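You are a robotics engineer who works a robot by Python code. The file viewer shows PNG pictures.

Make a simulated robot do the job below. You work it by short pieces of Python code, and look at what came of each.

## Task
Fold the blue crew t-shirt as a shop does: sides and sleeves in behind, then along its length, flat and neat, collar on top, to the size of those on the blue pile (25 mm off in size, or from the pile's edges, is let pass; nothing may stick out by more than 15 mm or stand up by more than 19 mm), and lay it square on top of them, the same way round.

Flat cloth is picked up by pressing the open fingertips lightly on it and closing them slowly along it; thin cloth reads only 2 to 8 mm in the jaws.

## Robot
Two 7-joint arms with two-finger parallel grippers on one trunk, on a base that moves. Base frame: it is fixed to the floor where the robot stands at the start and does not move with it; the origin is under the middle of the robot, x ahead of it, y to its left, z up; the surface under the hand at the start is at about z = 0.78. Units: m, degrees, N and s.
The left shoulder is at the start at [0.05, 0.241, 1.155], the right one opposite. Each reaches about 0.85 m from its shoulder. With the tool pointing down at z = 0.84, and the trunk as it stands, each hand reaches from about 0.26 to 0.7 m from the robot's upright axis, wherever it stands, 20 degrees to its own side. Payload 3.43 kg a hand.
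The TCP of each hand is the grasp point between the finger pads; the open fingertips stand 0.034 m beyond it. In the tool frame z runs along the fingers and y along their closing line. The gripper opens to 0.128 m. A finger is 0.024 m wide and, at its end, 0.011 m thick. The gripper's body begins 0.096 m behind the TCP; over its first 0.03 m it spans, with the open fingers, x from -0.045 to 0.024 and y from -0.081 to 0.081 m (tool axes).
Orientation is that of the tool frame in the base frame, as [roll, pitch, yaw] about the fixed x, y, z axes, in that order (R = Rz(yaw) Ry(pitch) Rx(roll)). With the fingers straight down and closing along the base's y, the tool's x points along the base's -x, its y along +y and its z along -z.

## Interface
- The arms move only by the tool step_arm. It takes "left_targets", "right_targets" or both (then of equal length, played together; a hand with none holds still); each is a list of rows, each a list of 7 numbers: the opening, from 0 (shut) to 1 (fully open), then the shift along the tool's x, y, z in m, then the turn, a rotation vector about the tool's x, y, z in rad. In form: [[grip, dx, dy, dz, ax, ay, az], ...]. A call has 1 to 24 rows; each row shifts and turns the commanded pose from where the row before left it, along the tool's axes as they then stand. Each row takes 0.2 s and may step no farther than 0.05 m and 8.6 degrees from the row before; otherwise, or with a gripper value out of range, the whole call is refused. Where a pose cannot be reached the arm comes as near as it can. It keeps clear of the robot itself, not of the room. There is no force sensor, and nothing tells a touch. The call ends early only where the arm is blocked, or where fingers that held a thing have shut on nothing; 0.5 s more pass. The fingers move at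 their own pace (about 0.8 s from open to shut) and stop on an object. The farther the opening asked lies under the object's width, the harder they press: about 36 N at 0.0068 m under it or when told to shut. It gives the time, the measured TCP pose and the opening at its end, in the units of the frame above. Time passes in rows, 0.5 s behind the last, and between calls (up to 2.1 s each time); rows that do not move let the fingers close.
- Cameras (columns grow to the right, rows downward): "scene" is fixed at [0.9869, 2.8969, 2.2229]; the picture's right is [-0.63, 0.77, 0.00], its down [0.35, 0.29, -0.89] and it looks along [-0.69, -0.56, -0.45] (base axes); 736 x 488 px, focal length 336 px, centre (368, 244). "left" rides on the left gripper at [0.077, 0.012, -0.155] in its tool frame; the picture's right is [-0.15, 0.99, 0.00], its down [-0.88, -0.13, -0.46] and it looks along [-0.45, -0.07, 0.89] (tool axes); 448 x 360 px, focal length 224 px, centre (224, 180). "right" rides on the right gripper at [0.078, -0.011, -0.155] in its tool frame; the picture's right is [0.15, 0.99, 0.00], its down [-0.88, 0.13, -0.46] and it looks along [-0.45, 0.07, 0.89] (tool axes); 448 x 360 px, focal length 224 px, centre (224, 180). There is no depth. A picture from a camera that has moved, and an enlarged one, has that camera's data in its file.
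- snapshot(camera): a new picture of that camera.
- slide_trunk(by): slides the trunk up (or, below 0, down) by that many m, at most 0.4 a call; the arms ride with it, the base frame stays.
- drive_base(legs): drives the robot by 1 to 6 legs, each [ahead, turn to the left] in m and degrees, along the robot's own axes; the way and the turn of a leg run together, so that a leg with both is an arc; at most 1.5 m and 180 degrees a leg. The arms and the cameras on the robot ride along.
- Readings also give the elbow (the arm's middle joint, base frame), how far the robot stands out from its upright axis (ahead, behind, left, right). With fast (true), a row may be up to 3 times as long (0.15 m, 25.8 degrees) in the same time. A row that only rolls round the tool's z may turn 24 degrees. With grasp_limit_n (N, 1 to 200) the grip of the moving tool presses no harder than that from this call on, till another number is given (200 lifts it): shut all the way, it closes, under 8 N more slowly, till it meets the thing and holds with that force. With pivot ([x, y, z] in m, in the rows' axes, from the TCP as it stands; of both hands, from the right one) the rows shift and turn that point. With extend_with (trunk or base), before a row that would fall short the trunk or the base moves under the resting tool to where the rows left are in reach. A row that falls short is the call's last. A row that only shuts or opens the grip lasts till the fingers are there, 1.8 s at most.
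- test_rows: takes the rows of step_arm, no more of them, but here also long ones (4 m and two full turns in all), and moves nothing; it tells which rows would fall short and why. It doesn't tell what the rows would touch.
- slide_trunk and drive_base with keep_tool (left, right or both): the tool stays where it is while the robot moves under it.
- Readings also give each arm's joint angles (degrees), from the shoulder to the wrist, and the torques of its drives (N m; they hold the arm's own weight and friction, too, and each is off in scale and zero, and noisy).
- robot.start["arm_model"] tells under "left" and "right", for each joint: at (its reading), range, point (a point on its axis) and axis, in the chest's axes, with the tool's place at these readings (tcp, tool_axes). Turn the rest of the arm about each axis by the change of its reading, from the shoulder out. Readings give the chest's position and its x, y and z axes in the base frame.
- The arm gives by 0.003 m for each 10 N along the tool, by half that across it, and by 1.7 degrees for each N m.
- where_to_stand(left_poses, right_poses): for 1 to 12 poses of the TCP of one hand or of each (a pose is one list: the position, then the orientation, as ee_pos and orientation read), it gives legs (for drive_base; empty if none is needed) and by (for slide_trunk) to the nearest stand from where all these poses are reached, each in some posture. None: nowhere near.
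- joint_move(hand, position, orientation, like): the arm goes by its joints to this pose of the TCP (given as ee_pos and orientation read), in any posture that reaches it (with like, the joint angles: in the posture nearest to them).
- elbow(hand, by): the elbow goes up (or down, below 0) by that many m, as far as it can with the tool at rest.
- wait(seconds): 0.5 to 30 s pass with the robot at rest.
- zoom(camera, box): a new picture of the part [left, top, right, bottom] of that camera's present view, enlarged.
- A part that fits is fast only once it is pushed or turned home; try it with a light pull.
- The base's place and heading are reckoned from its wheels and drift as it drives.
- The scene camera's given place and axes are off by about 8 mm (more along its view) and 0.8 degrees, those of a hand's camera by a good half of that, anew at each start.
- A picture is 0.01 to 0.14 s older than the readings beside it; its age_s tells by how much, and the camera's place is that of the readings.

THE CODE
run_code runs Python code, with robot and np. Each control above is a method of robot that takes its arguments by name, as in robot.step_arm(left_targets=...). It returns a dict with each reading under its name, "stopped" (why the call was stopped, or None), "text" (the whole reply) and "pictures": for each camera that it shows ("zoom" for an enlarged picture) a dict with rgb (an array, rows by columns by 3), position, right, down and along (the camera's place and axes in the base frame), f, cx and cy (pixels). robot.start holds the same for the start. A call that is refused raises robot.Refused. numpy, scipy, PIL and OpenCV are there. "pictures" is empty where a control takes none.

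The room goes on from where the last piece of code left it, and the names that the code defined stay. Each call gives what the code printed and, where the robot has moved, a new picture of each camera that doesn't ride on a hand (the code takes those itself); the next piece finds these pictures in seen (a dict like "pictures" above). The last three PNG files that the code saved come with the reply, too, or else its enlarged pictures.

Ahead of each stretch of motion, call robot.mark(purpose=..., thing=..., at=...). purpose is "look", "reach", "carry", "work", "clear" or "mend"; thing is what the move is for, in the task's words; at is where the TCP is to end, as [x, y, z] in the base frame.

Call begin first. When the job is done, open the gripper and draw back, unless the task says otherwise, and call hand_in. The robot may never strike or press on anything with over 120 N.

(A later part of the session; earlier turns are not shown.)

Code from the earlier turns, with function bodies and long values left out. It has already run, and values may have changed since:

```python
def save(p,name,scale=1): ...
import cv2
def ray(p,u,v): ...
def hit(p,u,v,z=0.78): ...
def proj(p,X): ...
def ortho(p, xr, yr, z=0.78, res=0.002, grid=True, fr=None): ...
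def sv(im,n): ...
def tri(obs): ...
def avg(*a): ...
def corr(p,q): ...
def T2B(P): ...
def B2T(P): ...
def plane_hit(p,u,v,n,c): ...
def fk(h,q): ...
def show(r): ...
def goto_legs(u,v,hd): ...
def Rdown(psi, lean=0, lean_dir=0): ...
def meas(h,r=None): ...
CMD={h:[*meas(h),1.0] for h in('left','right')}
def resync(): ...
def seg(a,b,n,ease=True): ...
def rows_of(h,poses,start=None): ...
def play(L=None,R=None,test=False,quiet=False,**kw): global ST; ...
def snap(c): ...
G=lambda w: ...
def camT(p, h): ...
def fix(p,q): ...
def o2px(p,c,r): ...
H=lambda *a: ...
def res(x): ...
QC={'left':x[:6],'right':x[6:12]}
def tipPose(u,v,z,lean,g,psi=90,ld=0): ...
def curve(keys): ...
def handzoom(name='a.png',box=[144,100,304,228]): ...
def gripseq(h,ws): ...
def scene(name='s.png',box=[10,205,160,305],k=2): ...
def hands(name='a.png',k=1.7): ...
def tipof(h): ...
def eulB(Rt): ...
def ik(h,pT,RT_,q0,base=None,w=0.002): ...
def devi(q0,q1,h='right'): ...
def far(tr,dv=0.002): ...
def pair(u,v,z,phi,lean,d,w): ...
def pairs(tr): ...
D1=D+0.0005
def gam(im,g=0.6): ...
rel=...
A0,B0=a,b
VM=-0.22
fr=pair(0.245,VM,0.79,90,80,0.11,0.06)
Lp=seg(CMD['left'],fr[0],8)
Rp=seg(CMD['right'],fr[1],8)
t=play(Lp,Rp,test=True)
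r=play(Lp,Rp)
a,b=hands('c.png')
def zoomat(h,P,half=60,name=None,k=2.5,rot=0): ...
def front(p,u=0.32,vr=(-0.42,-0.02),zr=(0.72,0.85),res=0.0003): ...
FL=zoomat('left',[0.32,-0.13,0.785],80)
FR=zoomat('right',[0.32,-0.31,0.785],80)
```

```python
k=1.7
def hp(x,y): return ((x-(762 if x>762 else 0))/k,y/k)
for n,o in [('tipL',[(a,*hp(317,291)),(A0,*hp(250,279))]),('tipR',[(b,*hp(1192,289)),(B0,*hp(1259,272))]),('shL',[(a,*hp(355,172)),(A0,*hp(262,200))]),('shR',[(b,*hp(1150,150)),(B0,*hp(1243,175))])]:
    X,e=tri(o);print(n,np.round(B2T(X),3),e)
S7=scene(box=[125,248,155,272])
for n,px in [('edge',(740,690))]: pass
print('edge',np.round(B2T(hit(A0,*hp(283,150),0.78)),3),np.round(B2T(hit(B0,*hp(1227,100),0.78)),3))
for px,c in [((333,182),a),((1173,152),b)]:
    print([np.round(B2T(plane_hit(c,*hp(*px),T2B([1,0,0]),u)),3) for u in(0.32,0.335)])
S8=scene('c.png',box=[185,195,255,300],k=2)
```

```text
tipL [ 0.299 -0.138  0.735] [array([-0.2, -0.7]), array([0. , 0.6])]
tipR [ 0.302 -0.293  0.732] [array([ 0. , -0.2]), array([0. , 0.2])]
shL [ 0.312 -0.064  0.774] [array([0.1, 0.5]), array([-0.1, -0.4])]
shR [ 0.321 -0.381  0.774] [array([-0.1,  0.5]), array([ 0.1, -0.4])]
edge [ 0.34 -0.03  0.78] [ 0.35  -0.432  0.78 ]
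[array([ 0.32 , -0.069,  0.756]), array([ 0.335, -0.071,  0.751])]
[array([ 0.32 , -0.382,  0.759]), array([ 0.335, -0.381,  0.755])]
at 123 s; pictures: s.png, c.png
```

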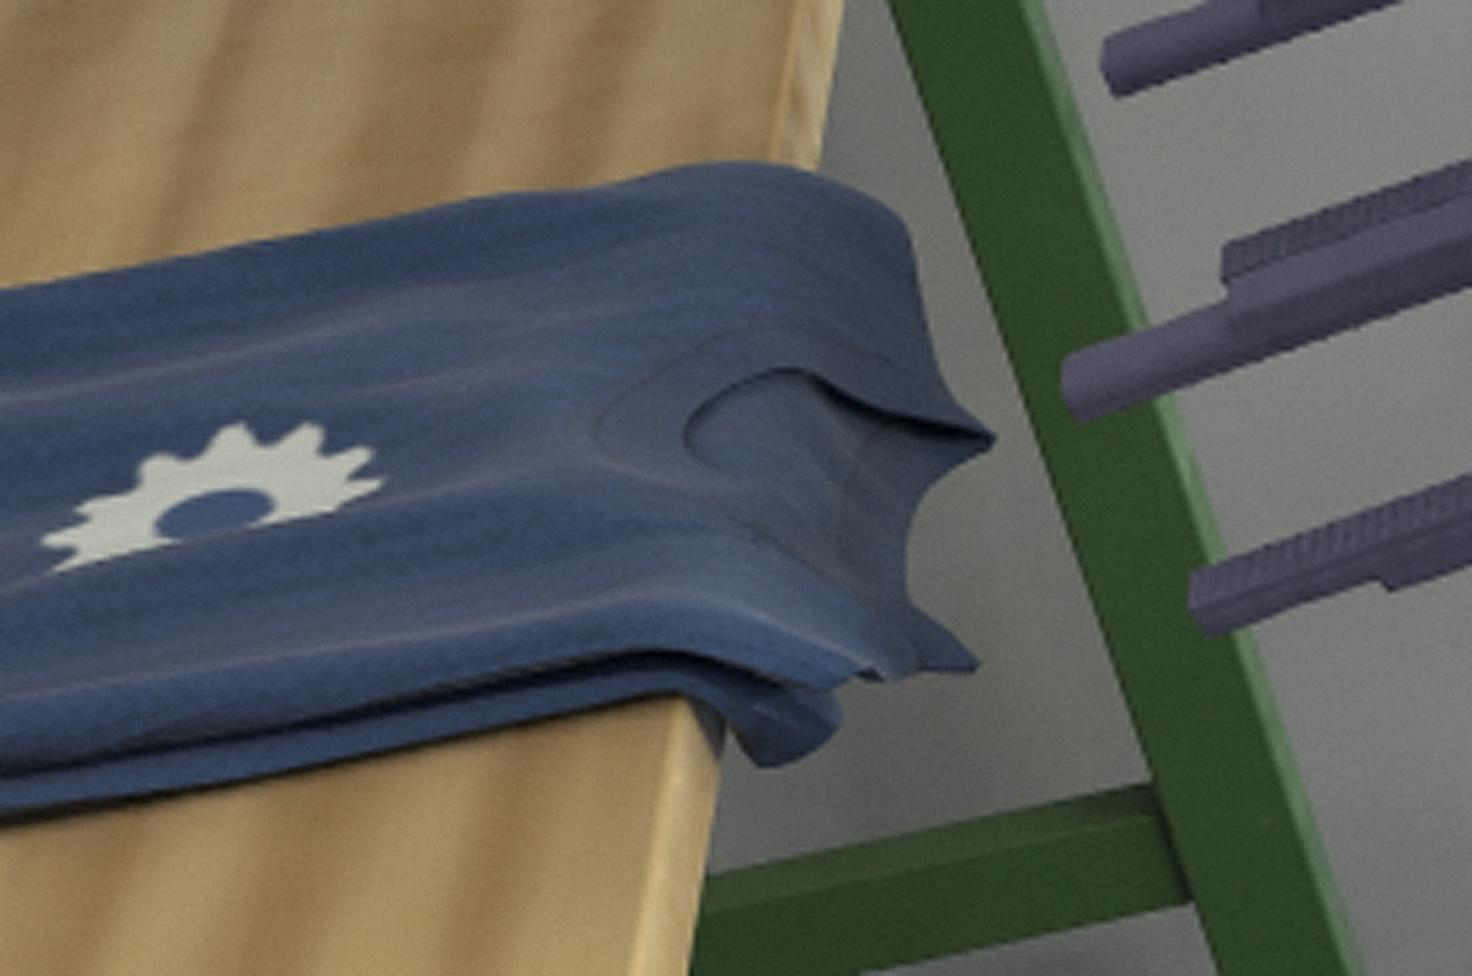

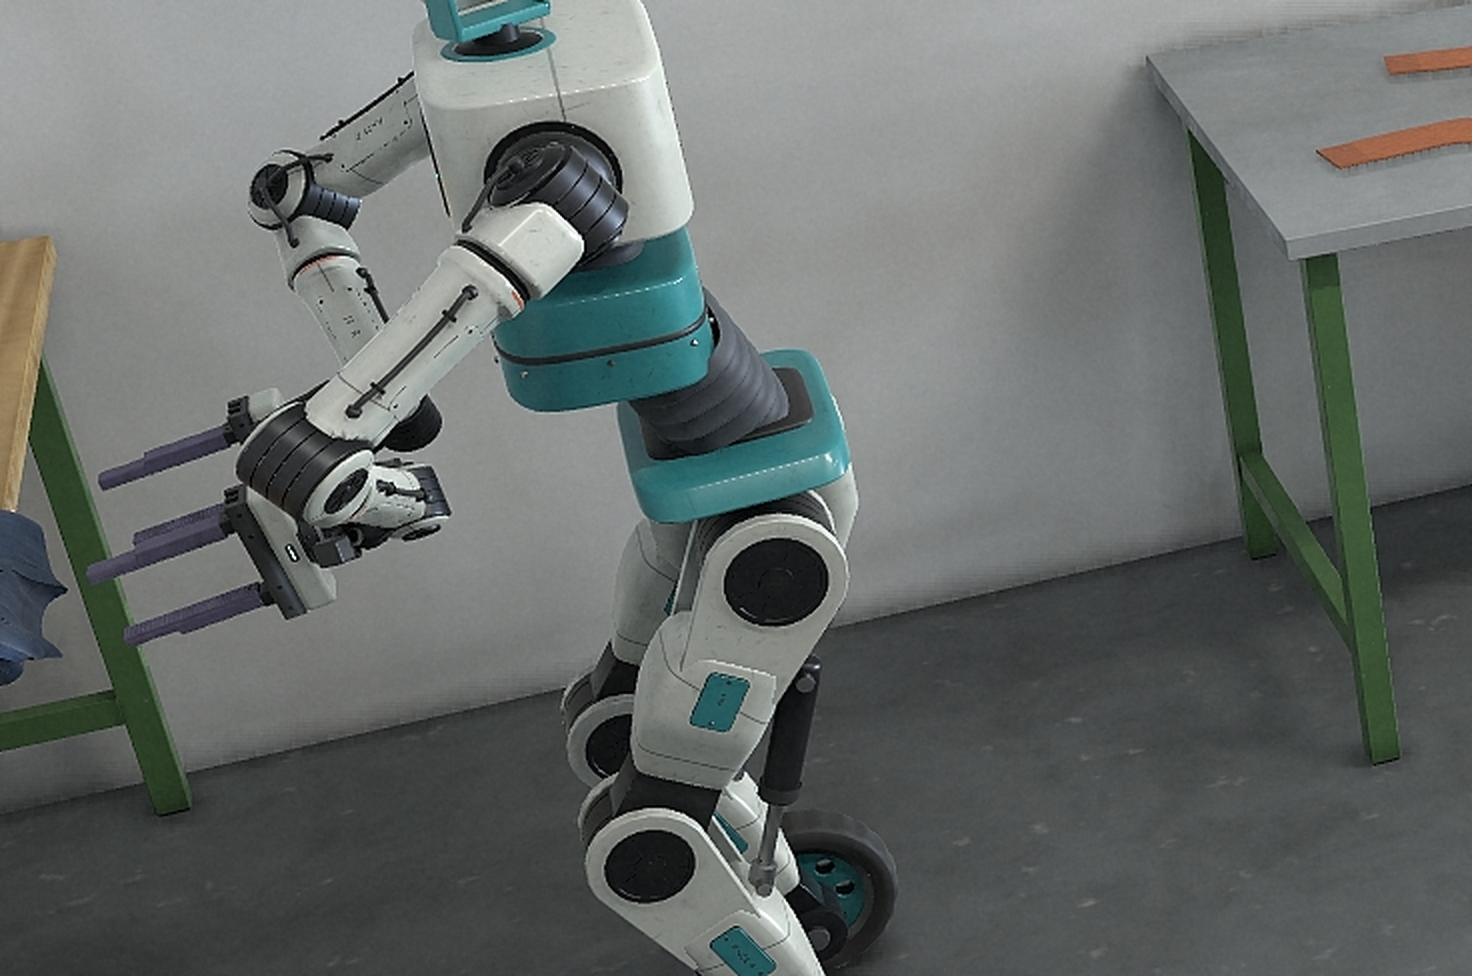

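```python
for n,px,v in [('hip front top',(636,485),-0.218+0.13),('hip front top',(636,485),-0.218+0.16),('chest bottom',(535,411),-0.218+0.12),('chest front',(505,385),-0.218+0.1)]:
    print(n,np.round(B2T(plane_hit(S8,px[0]/2,px[1]/2,T2B([0,1,0]),v))-[-0.265,-0.218,0],3))
VM=-0.2155;DG=0.0855
sc=curve([(0,0.245,0.76,0.06,80,0.11,-0.22),(4,0.272,0.719,0.105,90,DG,VM),(8,0.337,0.718,0.112,90,DG,VM),(10,0.334,0.733,0.10,90,DG,VM),(13,0.318,0.755,0.08,90,DG,VM),(16,0.308,0.778,0.058,90,DG,VM),(19,0.305,0.803,0.036,90,DG,VM)])
tr=[(u,v,zl+w/2,90,ln,d,w) for u,zl,w,ln,d,v in sc]
Lp,Rp=pairs(tr)
t=play(Lp,Rp,test=True)
if 'every row' in t['text']:
    robot.mark(purpose='mend',thing='blue crew t-shirt',at=T2B(Lp[-1][0]).tolist())
    r=play(Lp,Rp)
    a,b=handzoom('a.png',box=[134,90,314,234]);S7=scene(box=[125,243,160,272])
```

```text
hip front top [0.041 0.13  0.818]
hip front top [0.041 0.16  0.831]
chest bottom [0.112 0.12  0.912]
chest front [0.132 0.1   0.936]
every row is in reach
stopped: None t 128.2
left T [ 0.2702 -0.1303  0.82  ] [90.0, 0.0, 66.4] w 0.0354 q [57.6, 21.8, -117.6, 94.8, -38.4, -92.2, 31.6] tq [11.37, -0.71, 4.23, 1.38, -1.03, -0.55, -0.03]
right T [ 0.2706 -0.3016  0.8192] [-89.9, 0.0, -113.4] w 0.0361 q [56.2, 20.8, -115.8, 93.6, -39.2, -91.3, 30.4] tq [11.47, -0.8, 3.91, 2.22, -0.89, -0.53, -0.08]
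base T [-0.265 -0.218] -0.2 chest z 1.1537
left err mm [-0.8 -0.3 -1. ] deg [-0.  -0.  -0.1]
right err mm [-0.4 -0.6 -1.8] deg [ 0.  -0.1  0.1]
at 128 s; pictures: scene, a.png, s.png
```

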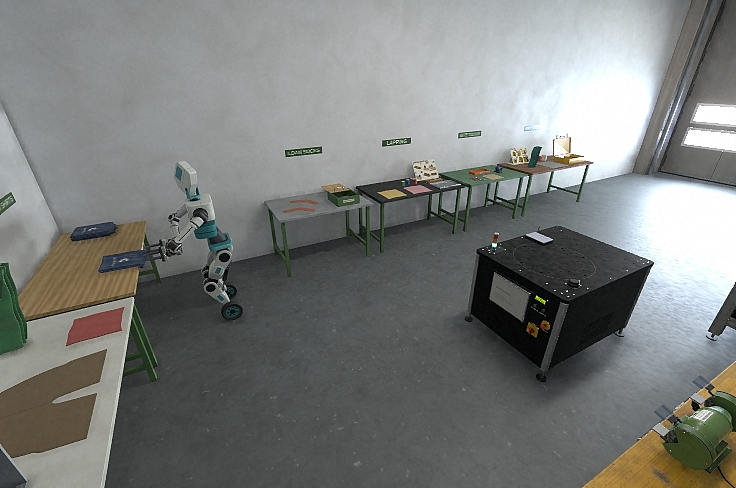

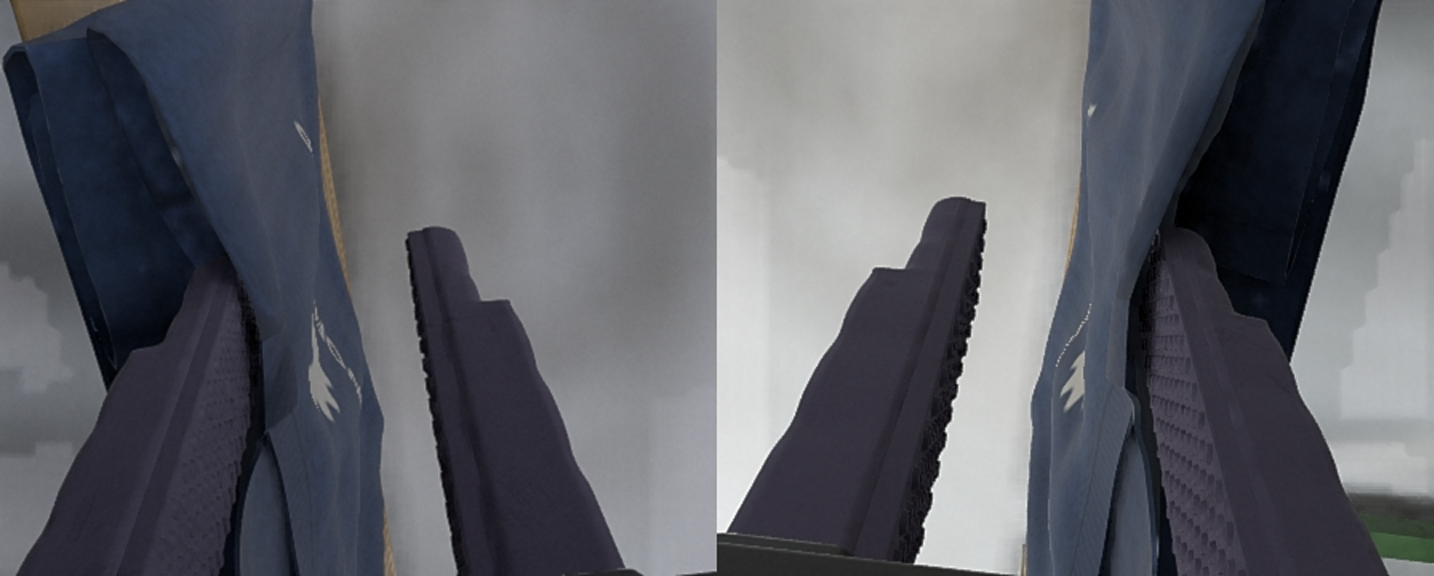

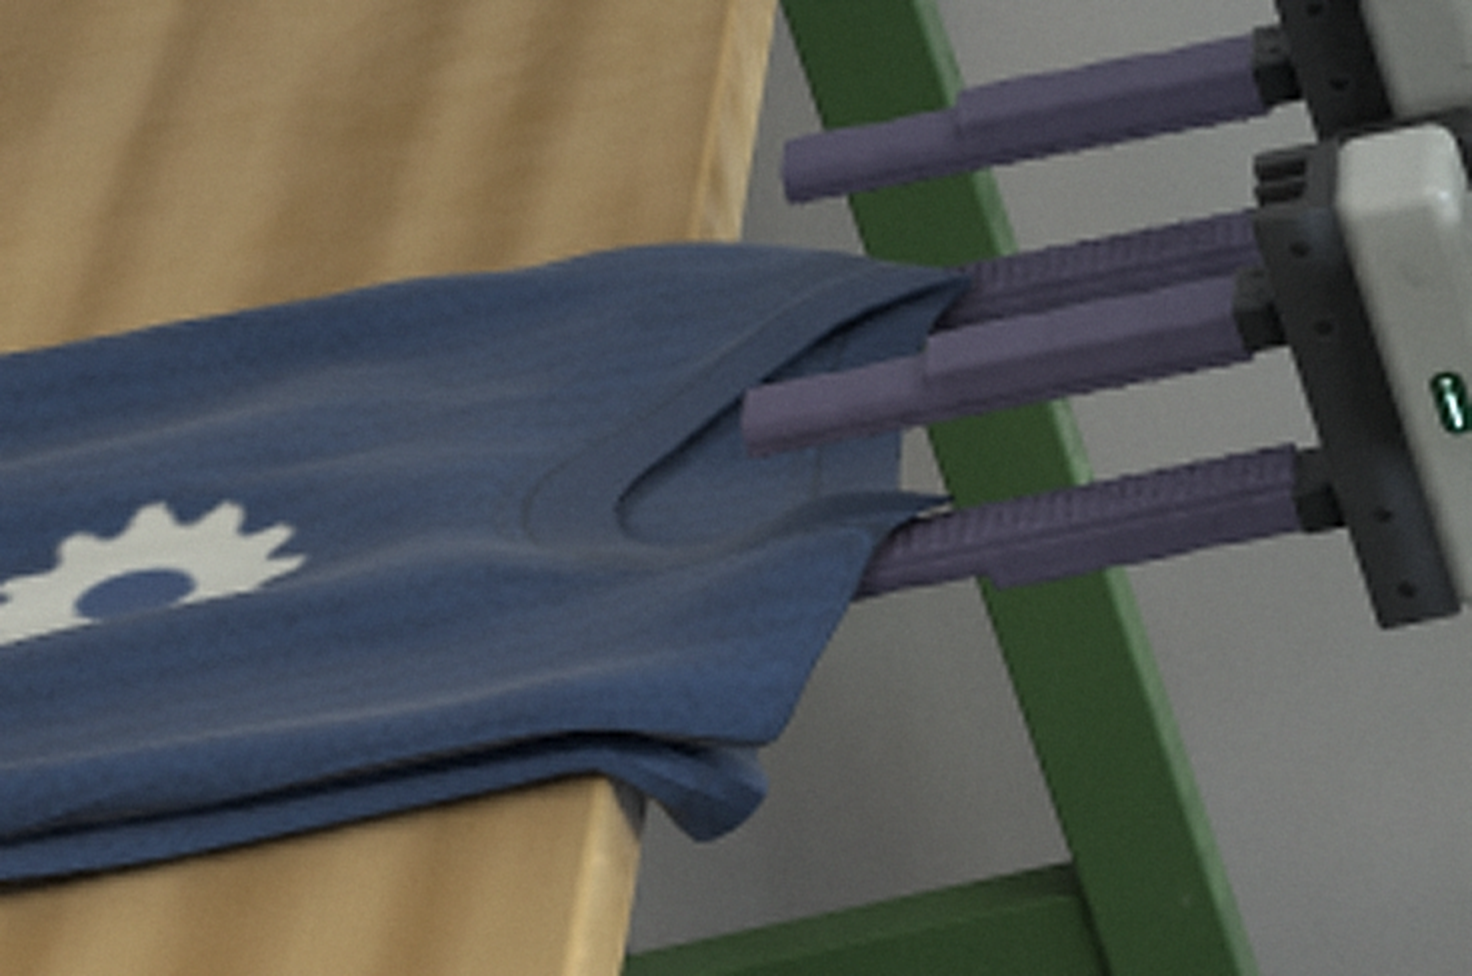

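```python
cl=curve([(0,0.305,0.821,90,0.036),(3,0.306,0.812,90,0.012),(4,0.3065,0.811,90,0),(6,0.307,0.812,90,0)])
op=curve([(0,0.307,0.812,90,0),(4,0.325,0.875,86,0),(9,0.395,0.985,72,0),(15,0.50,1.07,56,0)])
tr=[(u,VM,z,90,ln,DG,max(w,0)) for u,z,ln,w in np.vstack([cl,op])]
Lp,Rp=pairs(tr)
t=play(Lp,Rp,test=True)
if 'every row' in t['text']:
    robot.mark(purpose='mend',thing='blue crew t-shirt',at=T2B(Lp[-1][0]).tolist())
    r=play(Lp,Rp)
    a,b=hands();S7=scene(box=[85,215,165,285])
```

```text
every row is in reach
stopped: None t 133.5
left T [ 0.4708 -0.1291  1.0876] [124.0, 0.0, 66.2] w 0.0026 q [96.2, 18.9, -88.1, 72.7, 46.4, -64.4, -26.7] tq [17.66, 0.57, 5.72, -1.16, -0.93, 0.6, 0.05]
right T [ 0.4713 -0.3009  1.088 ] [-123.9, -0.1, -113.3] w 0.0024 q [94.3, 16.8, -84.8, 71.2, 44.2, -65.9, -28.1] tq [17.23, 0.01, 5.63, 0.01, -0.69, 0.54, -0.13]
base T [-0.265 -0.218] -0.2 chest z 1.1562
left err mm [-1.   0.9 -1.4] deg [-0.  -0.  -0.3]
right err mm [-0.5  0.1 -1. ] deg [-0.1 -0.1  0.2]
at 134 s; pictures: scene, a.png, s.png
```

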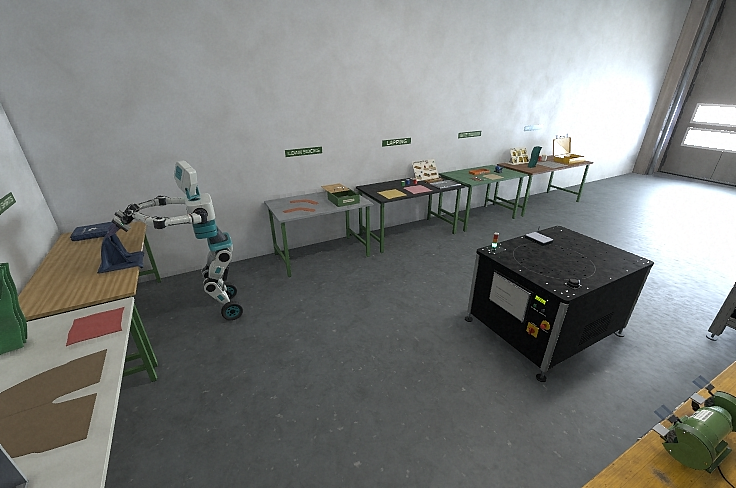

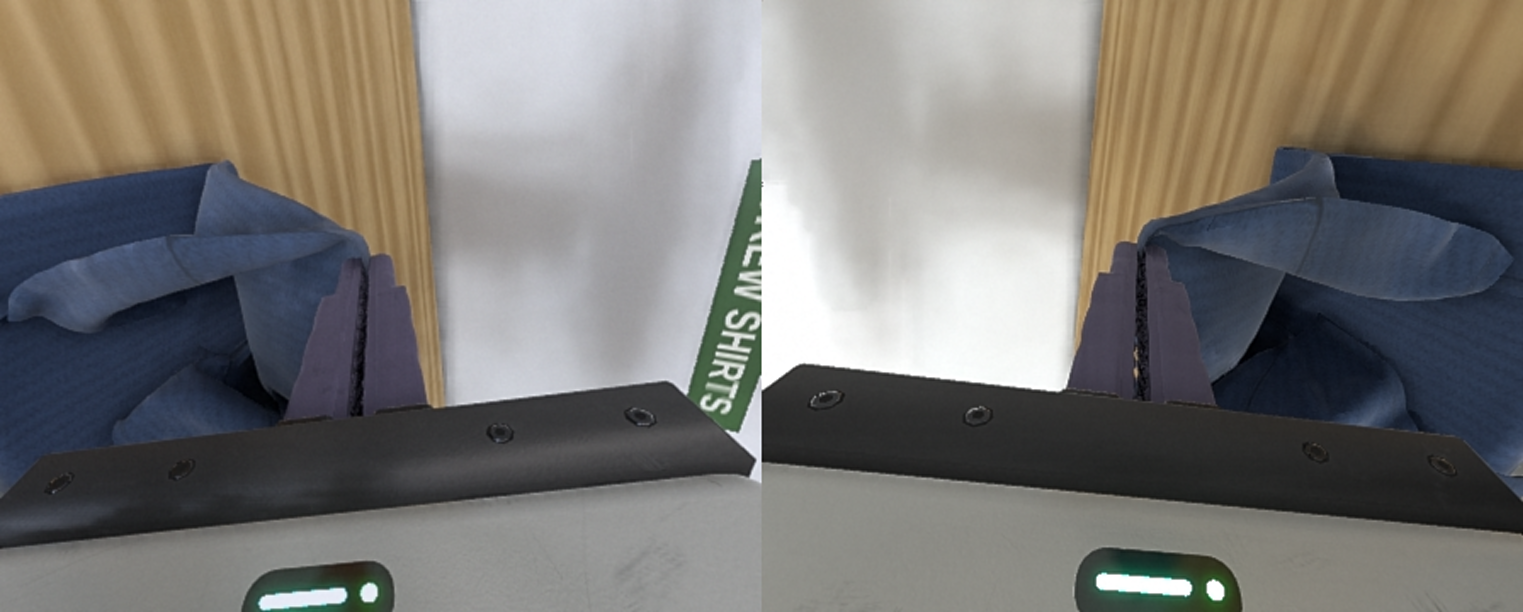

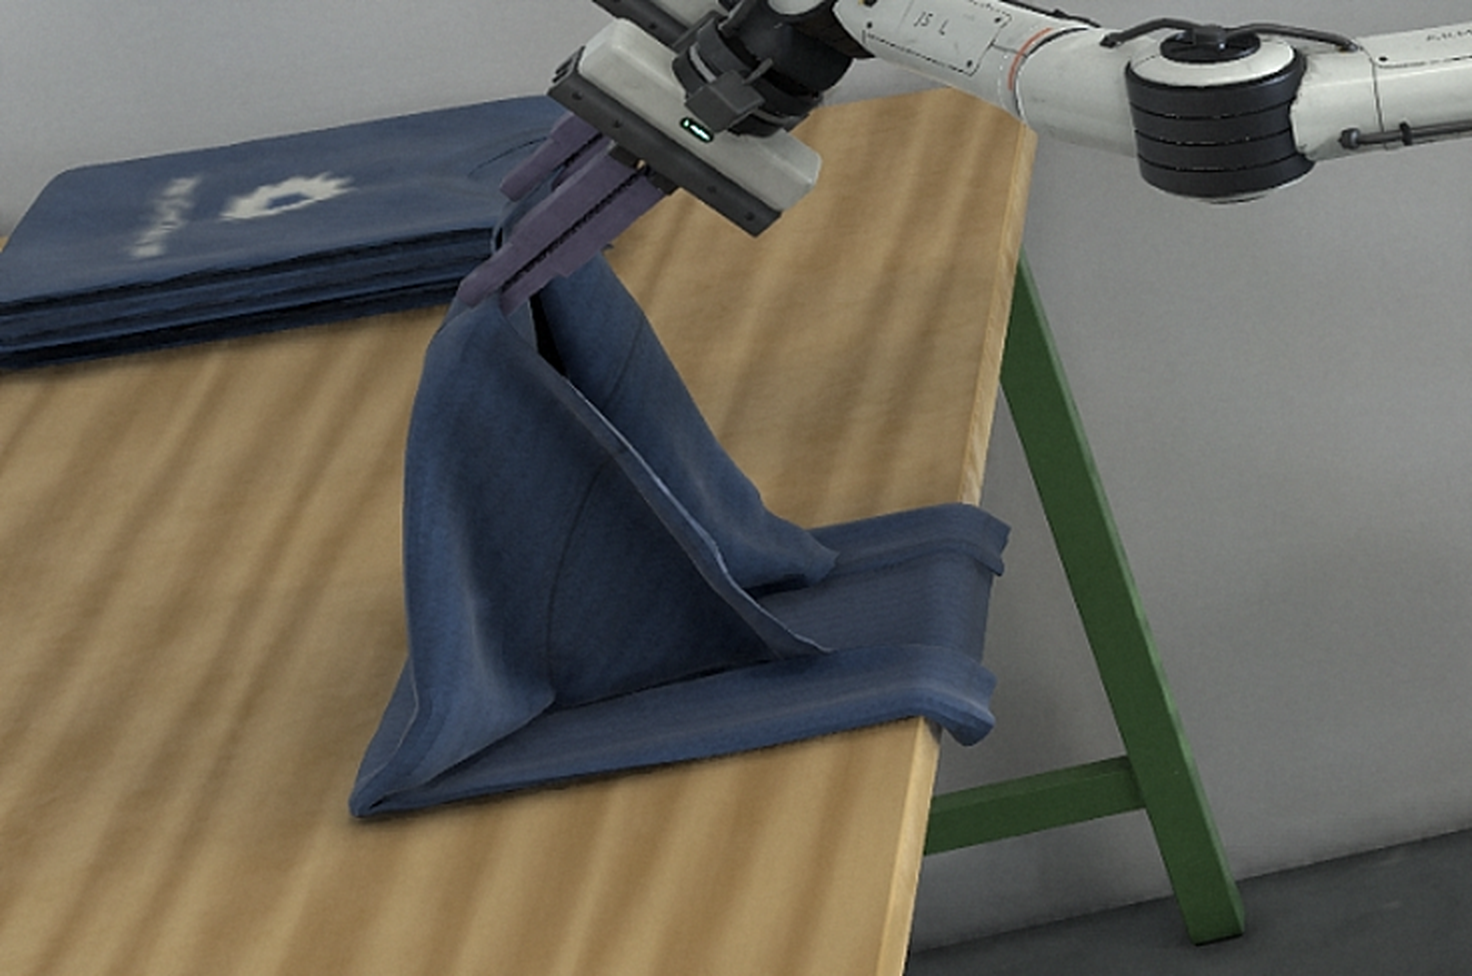

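```python
robot.mark(purpose='mend',thing='blue crew t-shirt',at=T2B(CMD['left'][0]+[0.23,0,0]).tolist())
r=robot.drive_base(legs=[[0.23,0]]);ST=r;resync();show(r)
a,b=hands();S7=scene(box=[55,215,155,290])
```

```text
stopped: None t 136.2
left T [ 0.7006 -0.1274  1.0876] [124.0, 0.0, 66.3] w 0.0026 q [96.3, 18.8, -88.1, 72.6, 46.5, -64.4, -26.8] tq [18.19, 0.66, 5.87, -1.64, -0.92, 0.56, -0.01]
right T [ 0.7012 -0.2986  1.0878] [-123.9, -0.1, -113.2] w 0.0024 q [94.3, 16.8, -84.8, 71.2, 44.2, -65.9, -28.1] tq [16.98, 0.61, 5.49, -0.44, -0.68, 0.5, -0.16]
base T [-0.032 -0.219] -0.2 chest z 1.1562
at 137 s; pictures: scene, a.png, s.png
```

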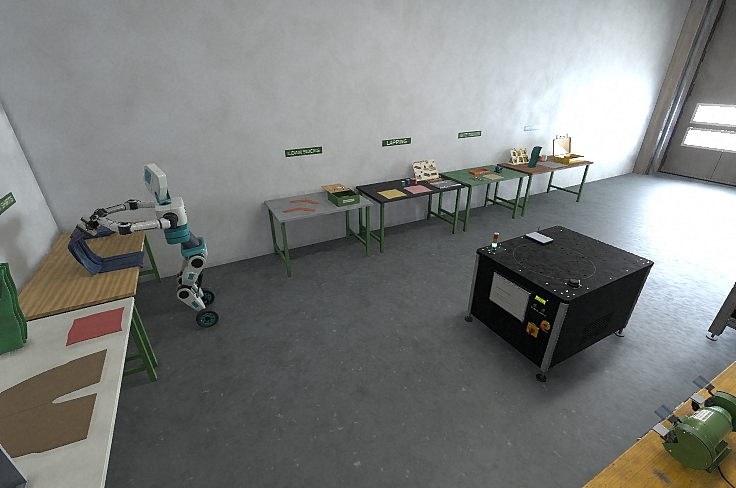

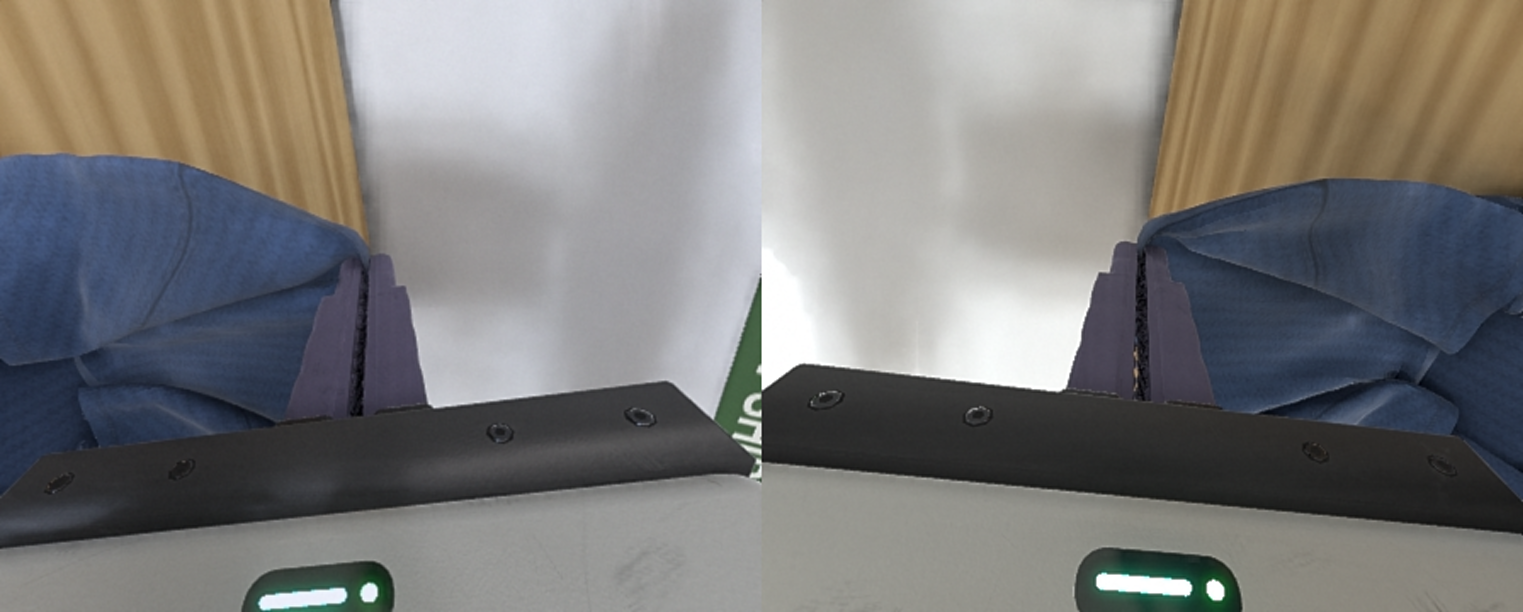

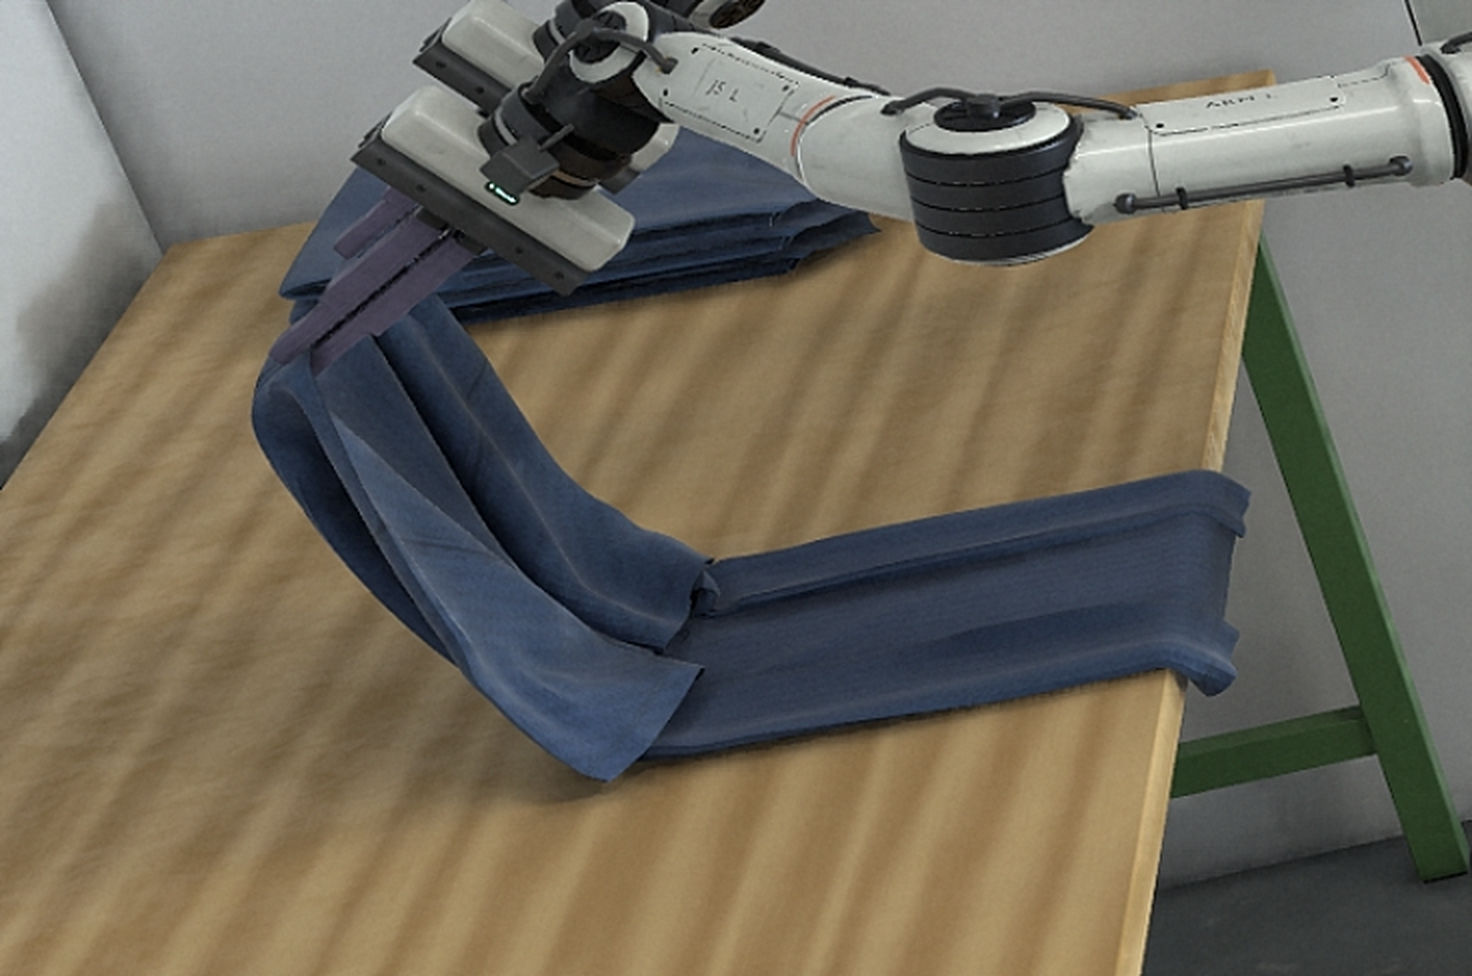

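```python
robot.mark(purpose='mend',thing='blue crew t-shirt',at=T2B(tipPose(0.955,VM+DG,0.81,22,0)[0]).tolist())
r=robot.drive_base(legs=[[0.265,0]],keep_tool='both');ST=r;resync();show(r);print(r['text'][-400:])
tl,tr_=tipof('left'),tipof('right');M=(tl+tr_)/2;print(M,tl-tr_)
op2=curve([(0,M[0],M[1],M[2],90,56,DG,0),(5,0.80,VM,1.025,90,40,DG,0),(10,0.88,VM,0.945,90,27,DG,0),(15,0.935,VM,0.855,90,21,DG,0),(19,0.955,VM,0.805,90,21,DG,0)])
Lp,Rp=pairs(op2)
t=play(Lp,Rp,test=True)
```

```text
stopped: None t 142.5
left T [ 0.7025 -0.1296  1.088 ] [124.1, 0.0, 66.2] w 0.0026 q [100.4, 32.1, -84.9, 133.6, 48.1, -100.8, 5.4] tq [11.45, 0.55, 4.87, -2.31, -1.11, -0.01, 0.02]
right T [ 0.7021 -0.3007  1.0885] [-123.9, -0.1, -113.4] w 0.0024 q [97.0, 29.2, -82.0, 132.2, 46.2, -103.7, 4.0] tq [12.01, -0.18, 4.49, -1.44, -0.87, 0.0, -0.21]
base T [ 0.234 -0.217] -0.4 chest z 1.1564
0, 29.2, -82.0, 132.2, 46.2, -103.7, 4.0]
right_joint torques: [12.01, -0.18, 4.49, -1.44, -0.87, 0.0, -0.21]
right_elbow: [0.274, -0.769, 1.194]
trunk travel left (down, up): [-0.328, 0.073]
robot x, y, heading: [0.1278, -0.2927, -23.9]
stands out: [0.51, 0.28, 0.45, 0.43]
chest position: [0.1248, -0.2938, 1.1564]
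chest axes: [[0.9153, -0.4028, 0.0001], [0.4028, 0.9153, 0.0], [-0.0001, 0.0, 1.0]]
[ 0.73048598 -0.21520091  1.06923748] [ 0.00026681  0.1708941  -0.00059842]
every row is in reach
at 143 s; pictures: scene
```

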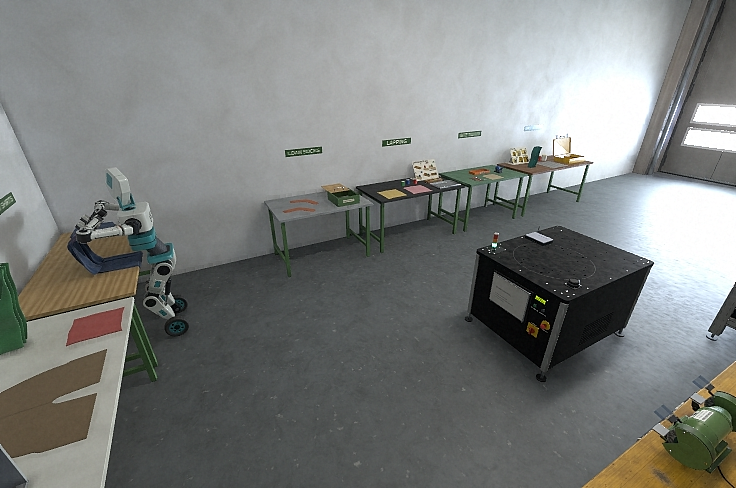

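```python
r=play(Lp,Rp)
a,b=hands();S7=scene(box=[45,228,150,293])
```

```text
stopped: None t 147.7
left T [ 0.9423 -0.1304  0.8384] [159.0, 0.0, 66.3] w 0.0026 q [79.0, -1.2, -84.2, 26.9, 68.8, -64.6, -58.7] tq [19.15, -0.28, 1.87, -0.37, -0.47, 0.81, 0.07]
right T [ 0.9414 -0.3009  0.8372] [-159.0, -0.1, -113.4] w 0.0024 q [78.5, -4.7, -81.0, 22.4, 66.2, -64.7, -60.5] tq [18.25, -0.48, 2.11, 0.77, -0.08, 0.38, -0.22]
base T [ 0.234 -0.217] -0.4 chest z 1.1559
left err mm [-0.5 -0.4  1.7] deg [-0.   0.  -0.2]
right err mm [-1.4  0.1  0.5] deg [-0.1 -0.   0.1]
at 148 s; pictures: scene, a.png, s.png
```

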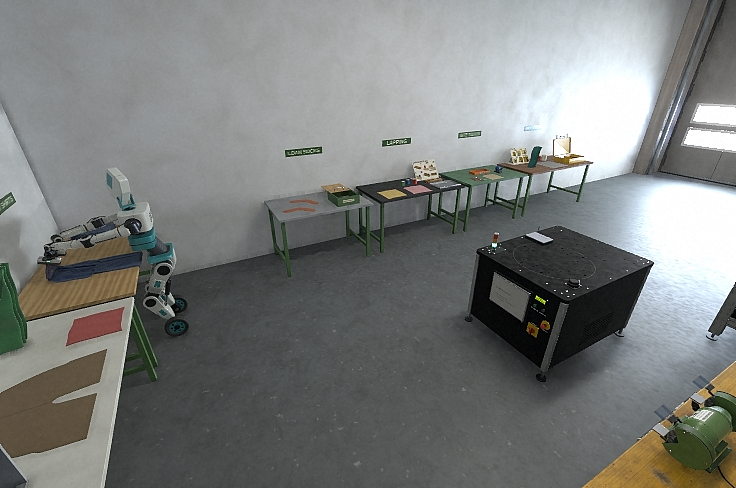

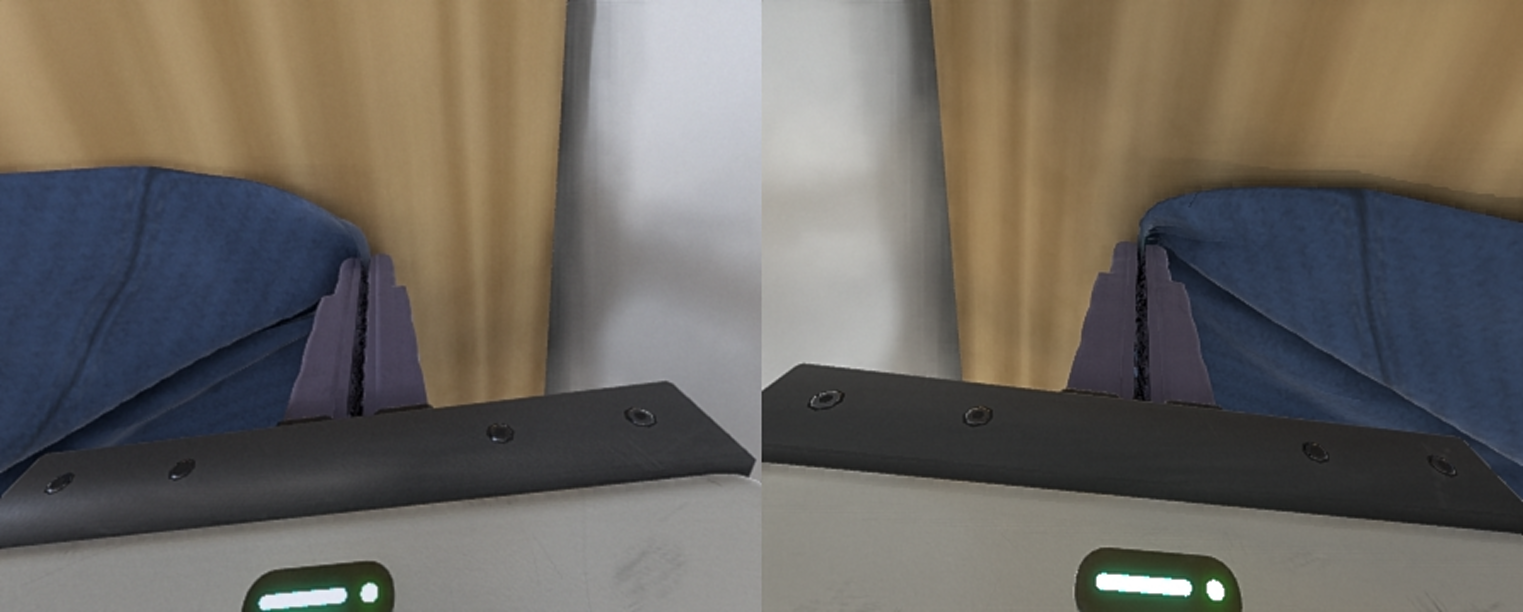

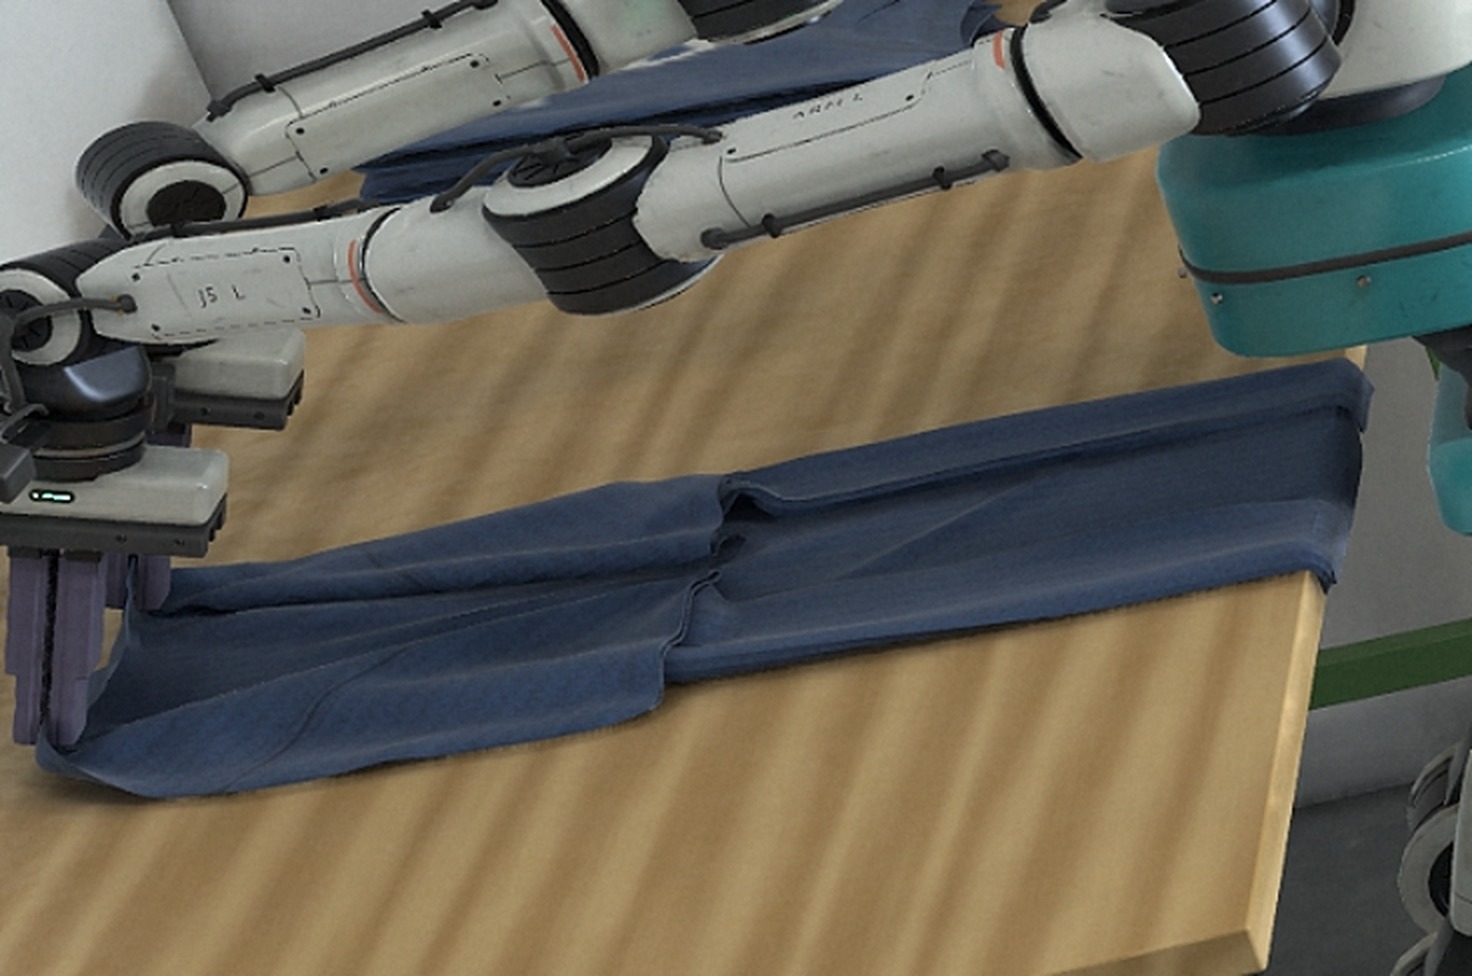

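```python
rel=curve([(0,0.955,VM,0.805,90,21,DG,0.022),(1,0.96,VM,0.804,90,23,DG,0.022),(3,0.97,VM,0.80,90,26,DG,0.024),(6,0.988,VM,0.799,90,31,DG,0.026),(9,0.99,VM,0.835,90,32,DG+0.005,0.03),(14,0.90,VM,0.96,90,25,0.14,0.07),(20,0.72,VM,1.03,90,8,0.2,0.11)])
Lp,Rp=pairs(rel)
t=play(Lp,Rp,test=True)
def topmap(ims,name='b.png',ur=(0.28,1.05),vr=(-0.52,0.08),z=0.79,res=0.001):
    sv(gam(np.hstack([ortho(p,ur,vr,z=z,res=res,fr=T2B) for p in ims]),0.75),name)
if 'every row' in t['text']:
    robot.mark(purpose='mend',thing='blue crew t-shirt',at=T2B(Lp[-1][0]).tolist())
    r=play(Lp,Rp)
    a,b=hands();S7=scene(box=[35,235,150,295]);topmap([a,b])
```

```text
every row is in reach
stopped: None t 152.8
left T [ 0.7153 -0.0155  1.064 ] [171.8, 0.0, 66.3] w 0.1098 q [100.6, 43.3, -78.3, 99.5, 94.1, -103.0, -33.1] tq [13.89, -0.05, 5.56, -1.93, -0.23, 0.18, 0.05]
right T [ 0.7138 -0.415   1.0644] [-171.8, 0.0, -113.6] w 0.1098 q [100.3, 41.5, -77.7, 99.2, 93.9, -103.2, -31.8] tq [13.9, -0.29, 5.61, -0.74, -0.01, 0.1, -0.07]
base T [ 0.234 -0.217] -0.4 chest z 1.1567
left err mm [ 0.  -0.   0.3] deg [-0.  -0.2 -0.2]
right err mm [-1.5  0.5  0.7] deg [-0.  -0.2 -0.1]
at 153 s; pictures: scene, a.png, s.png, b.png
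```

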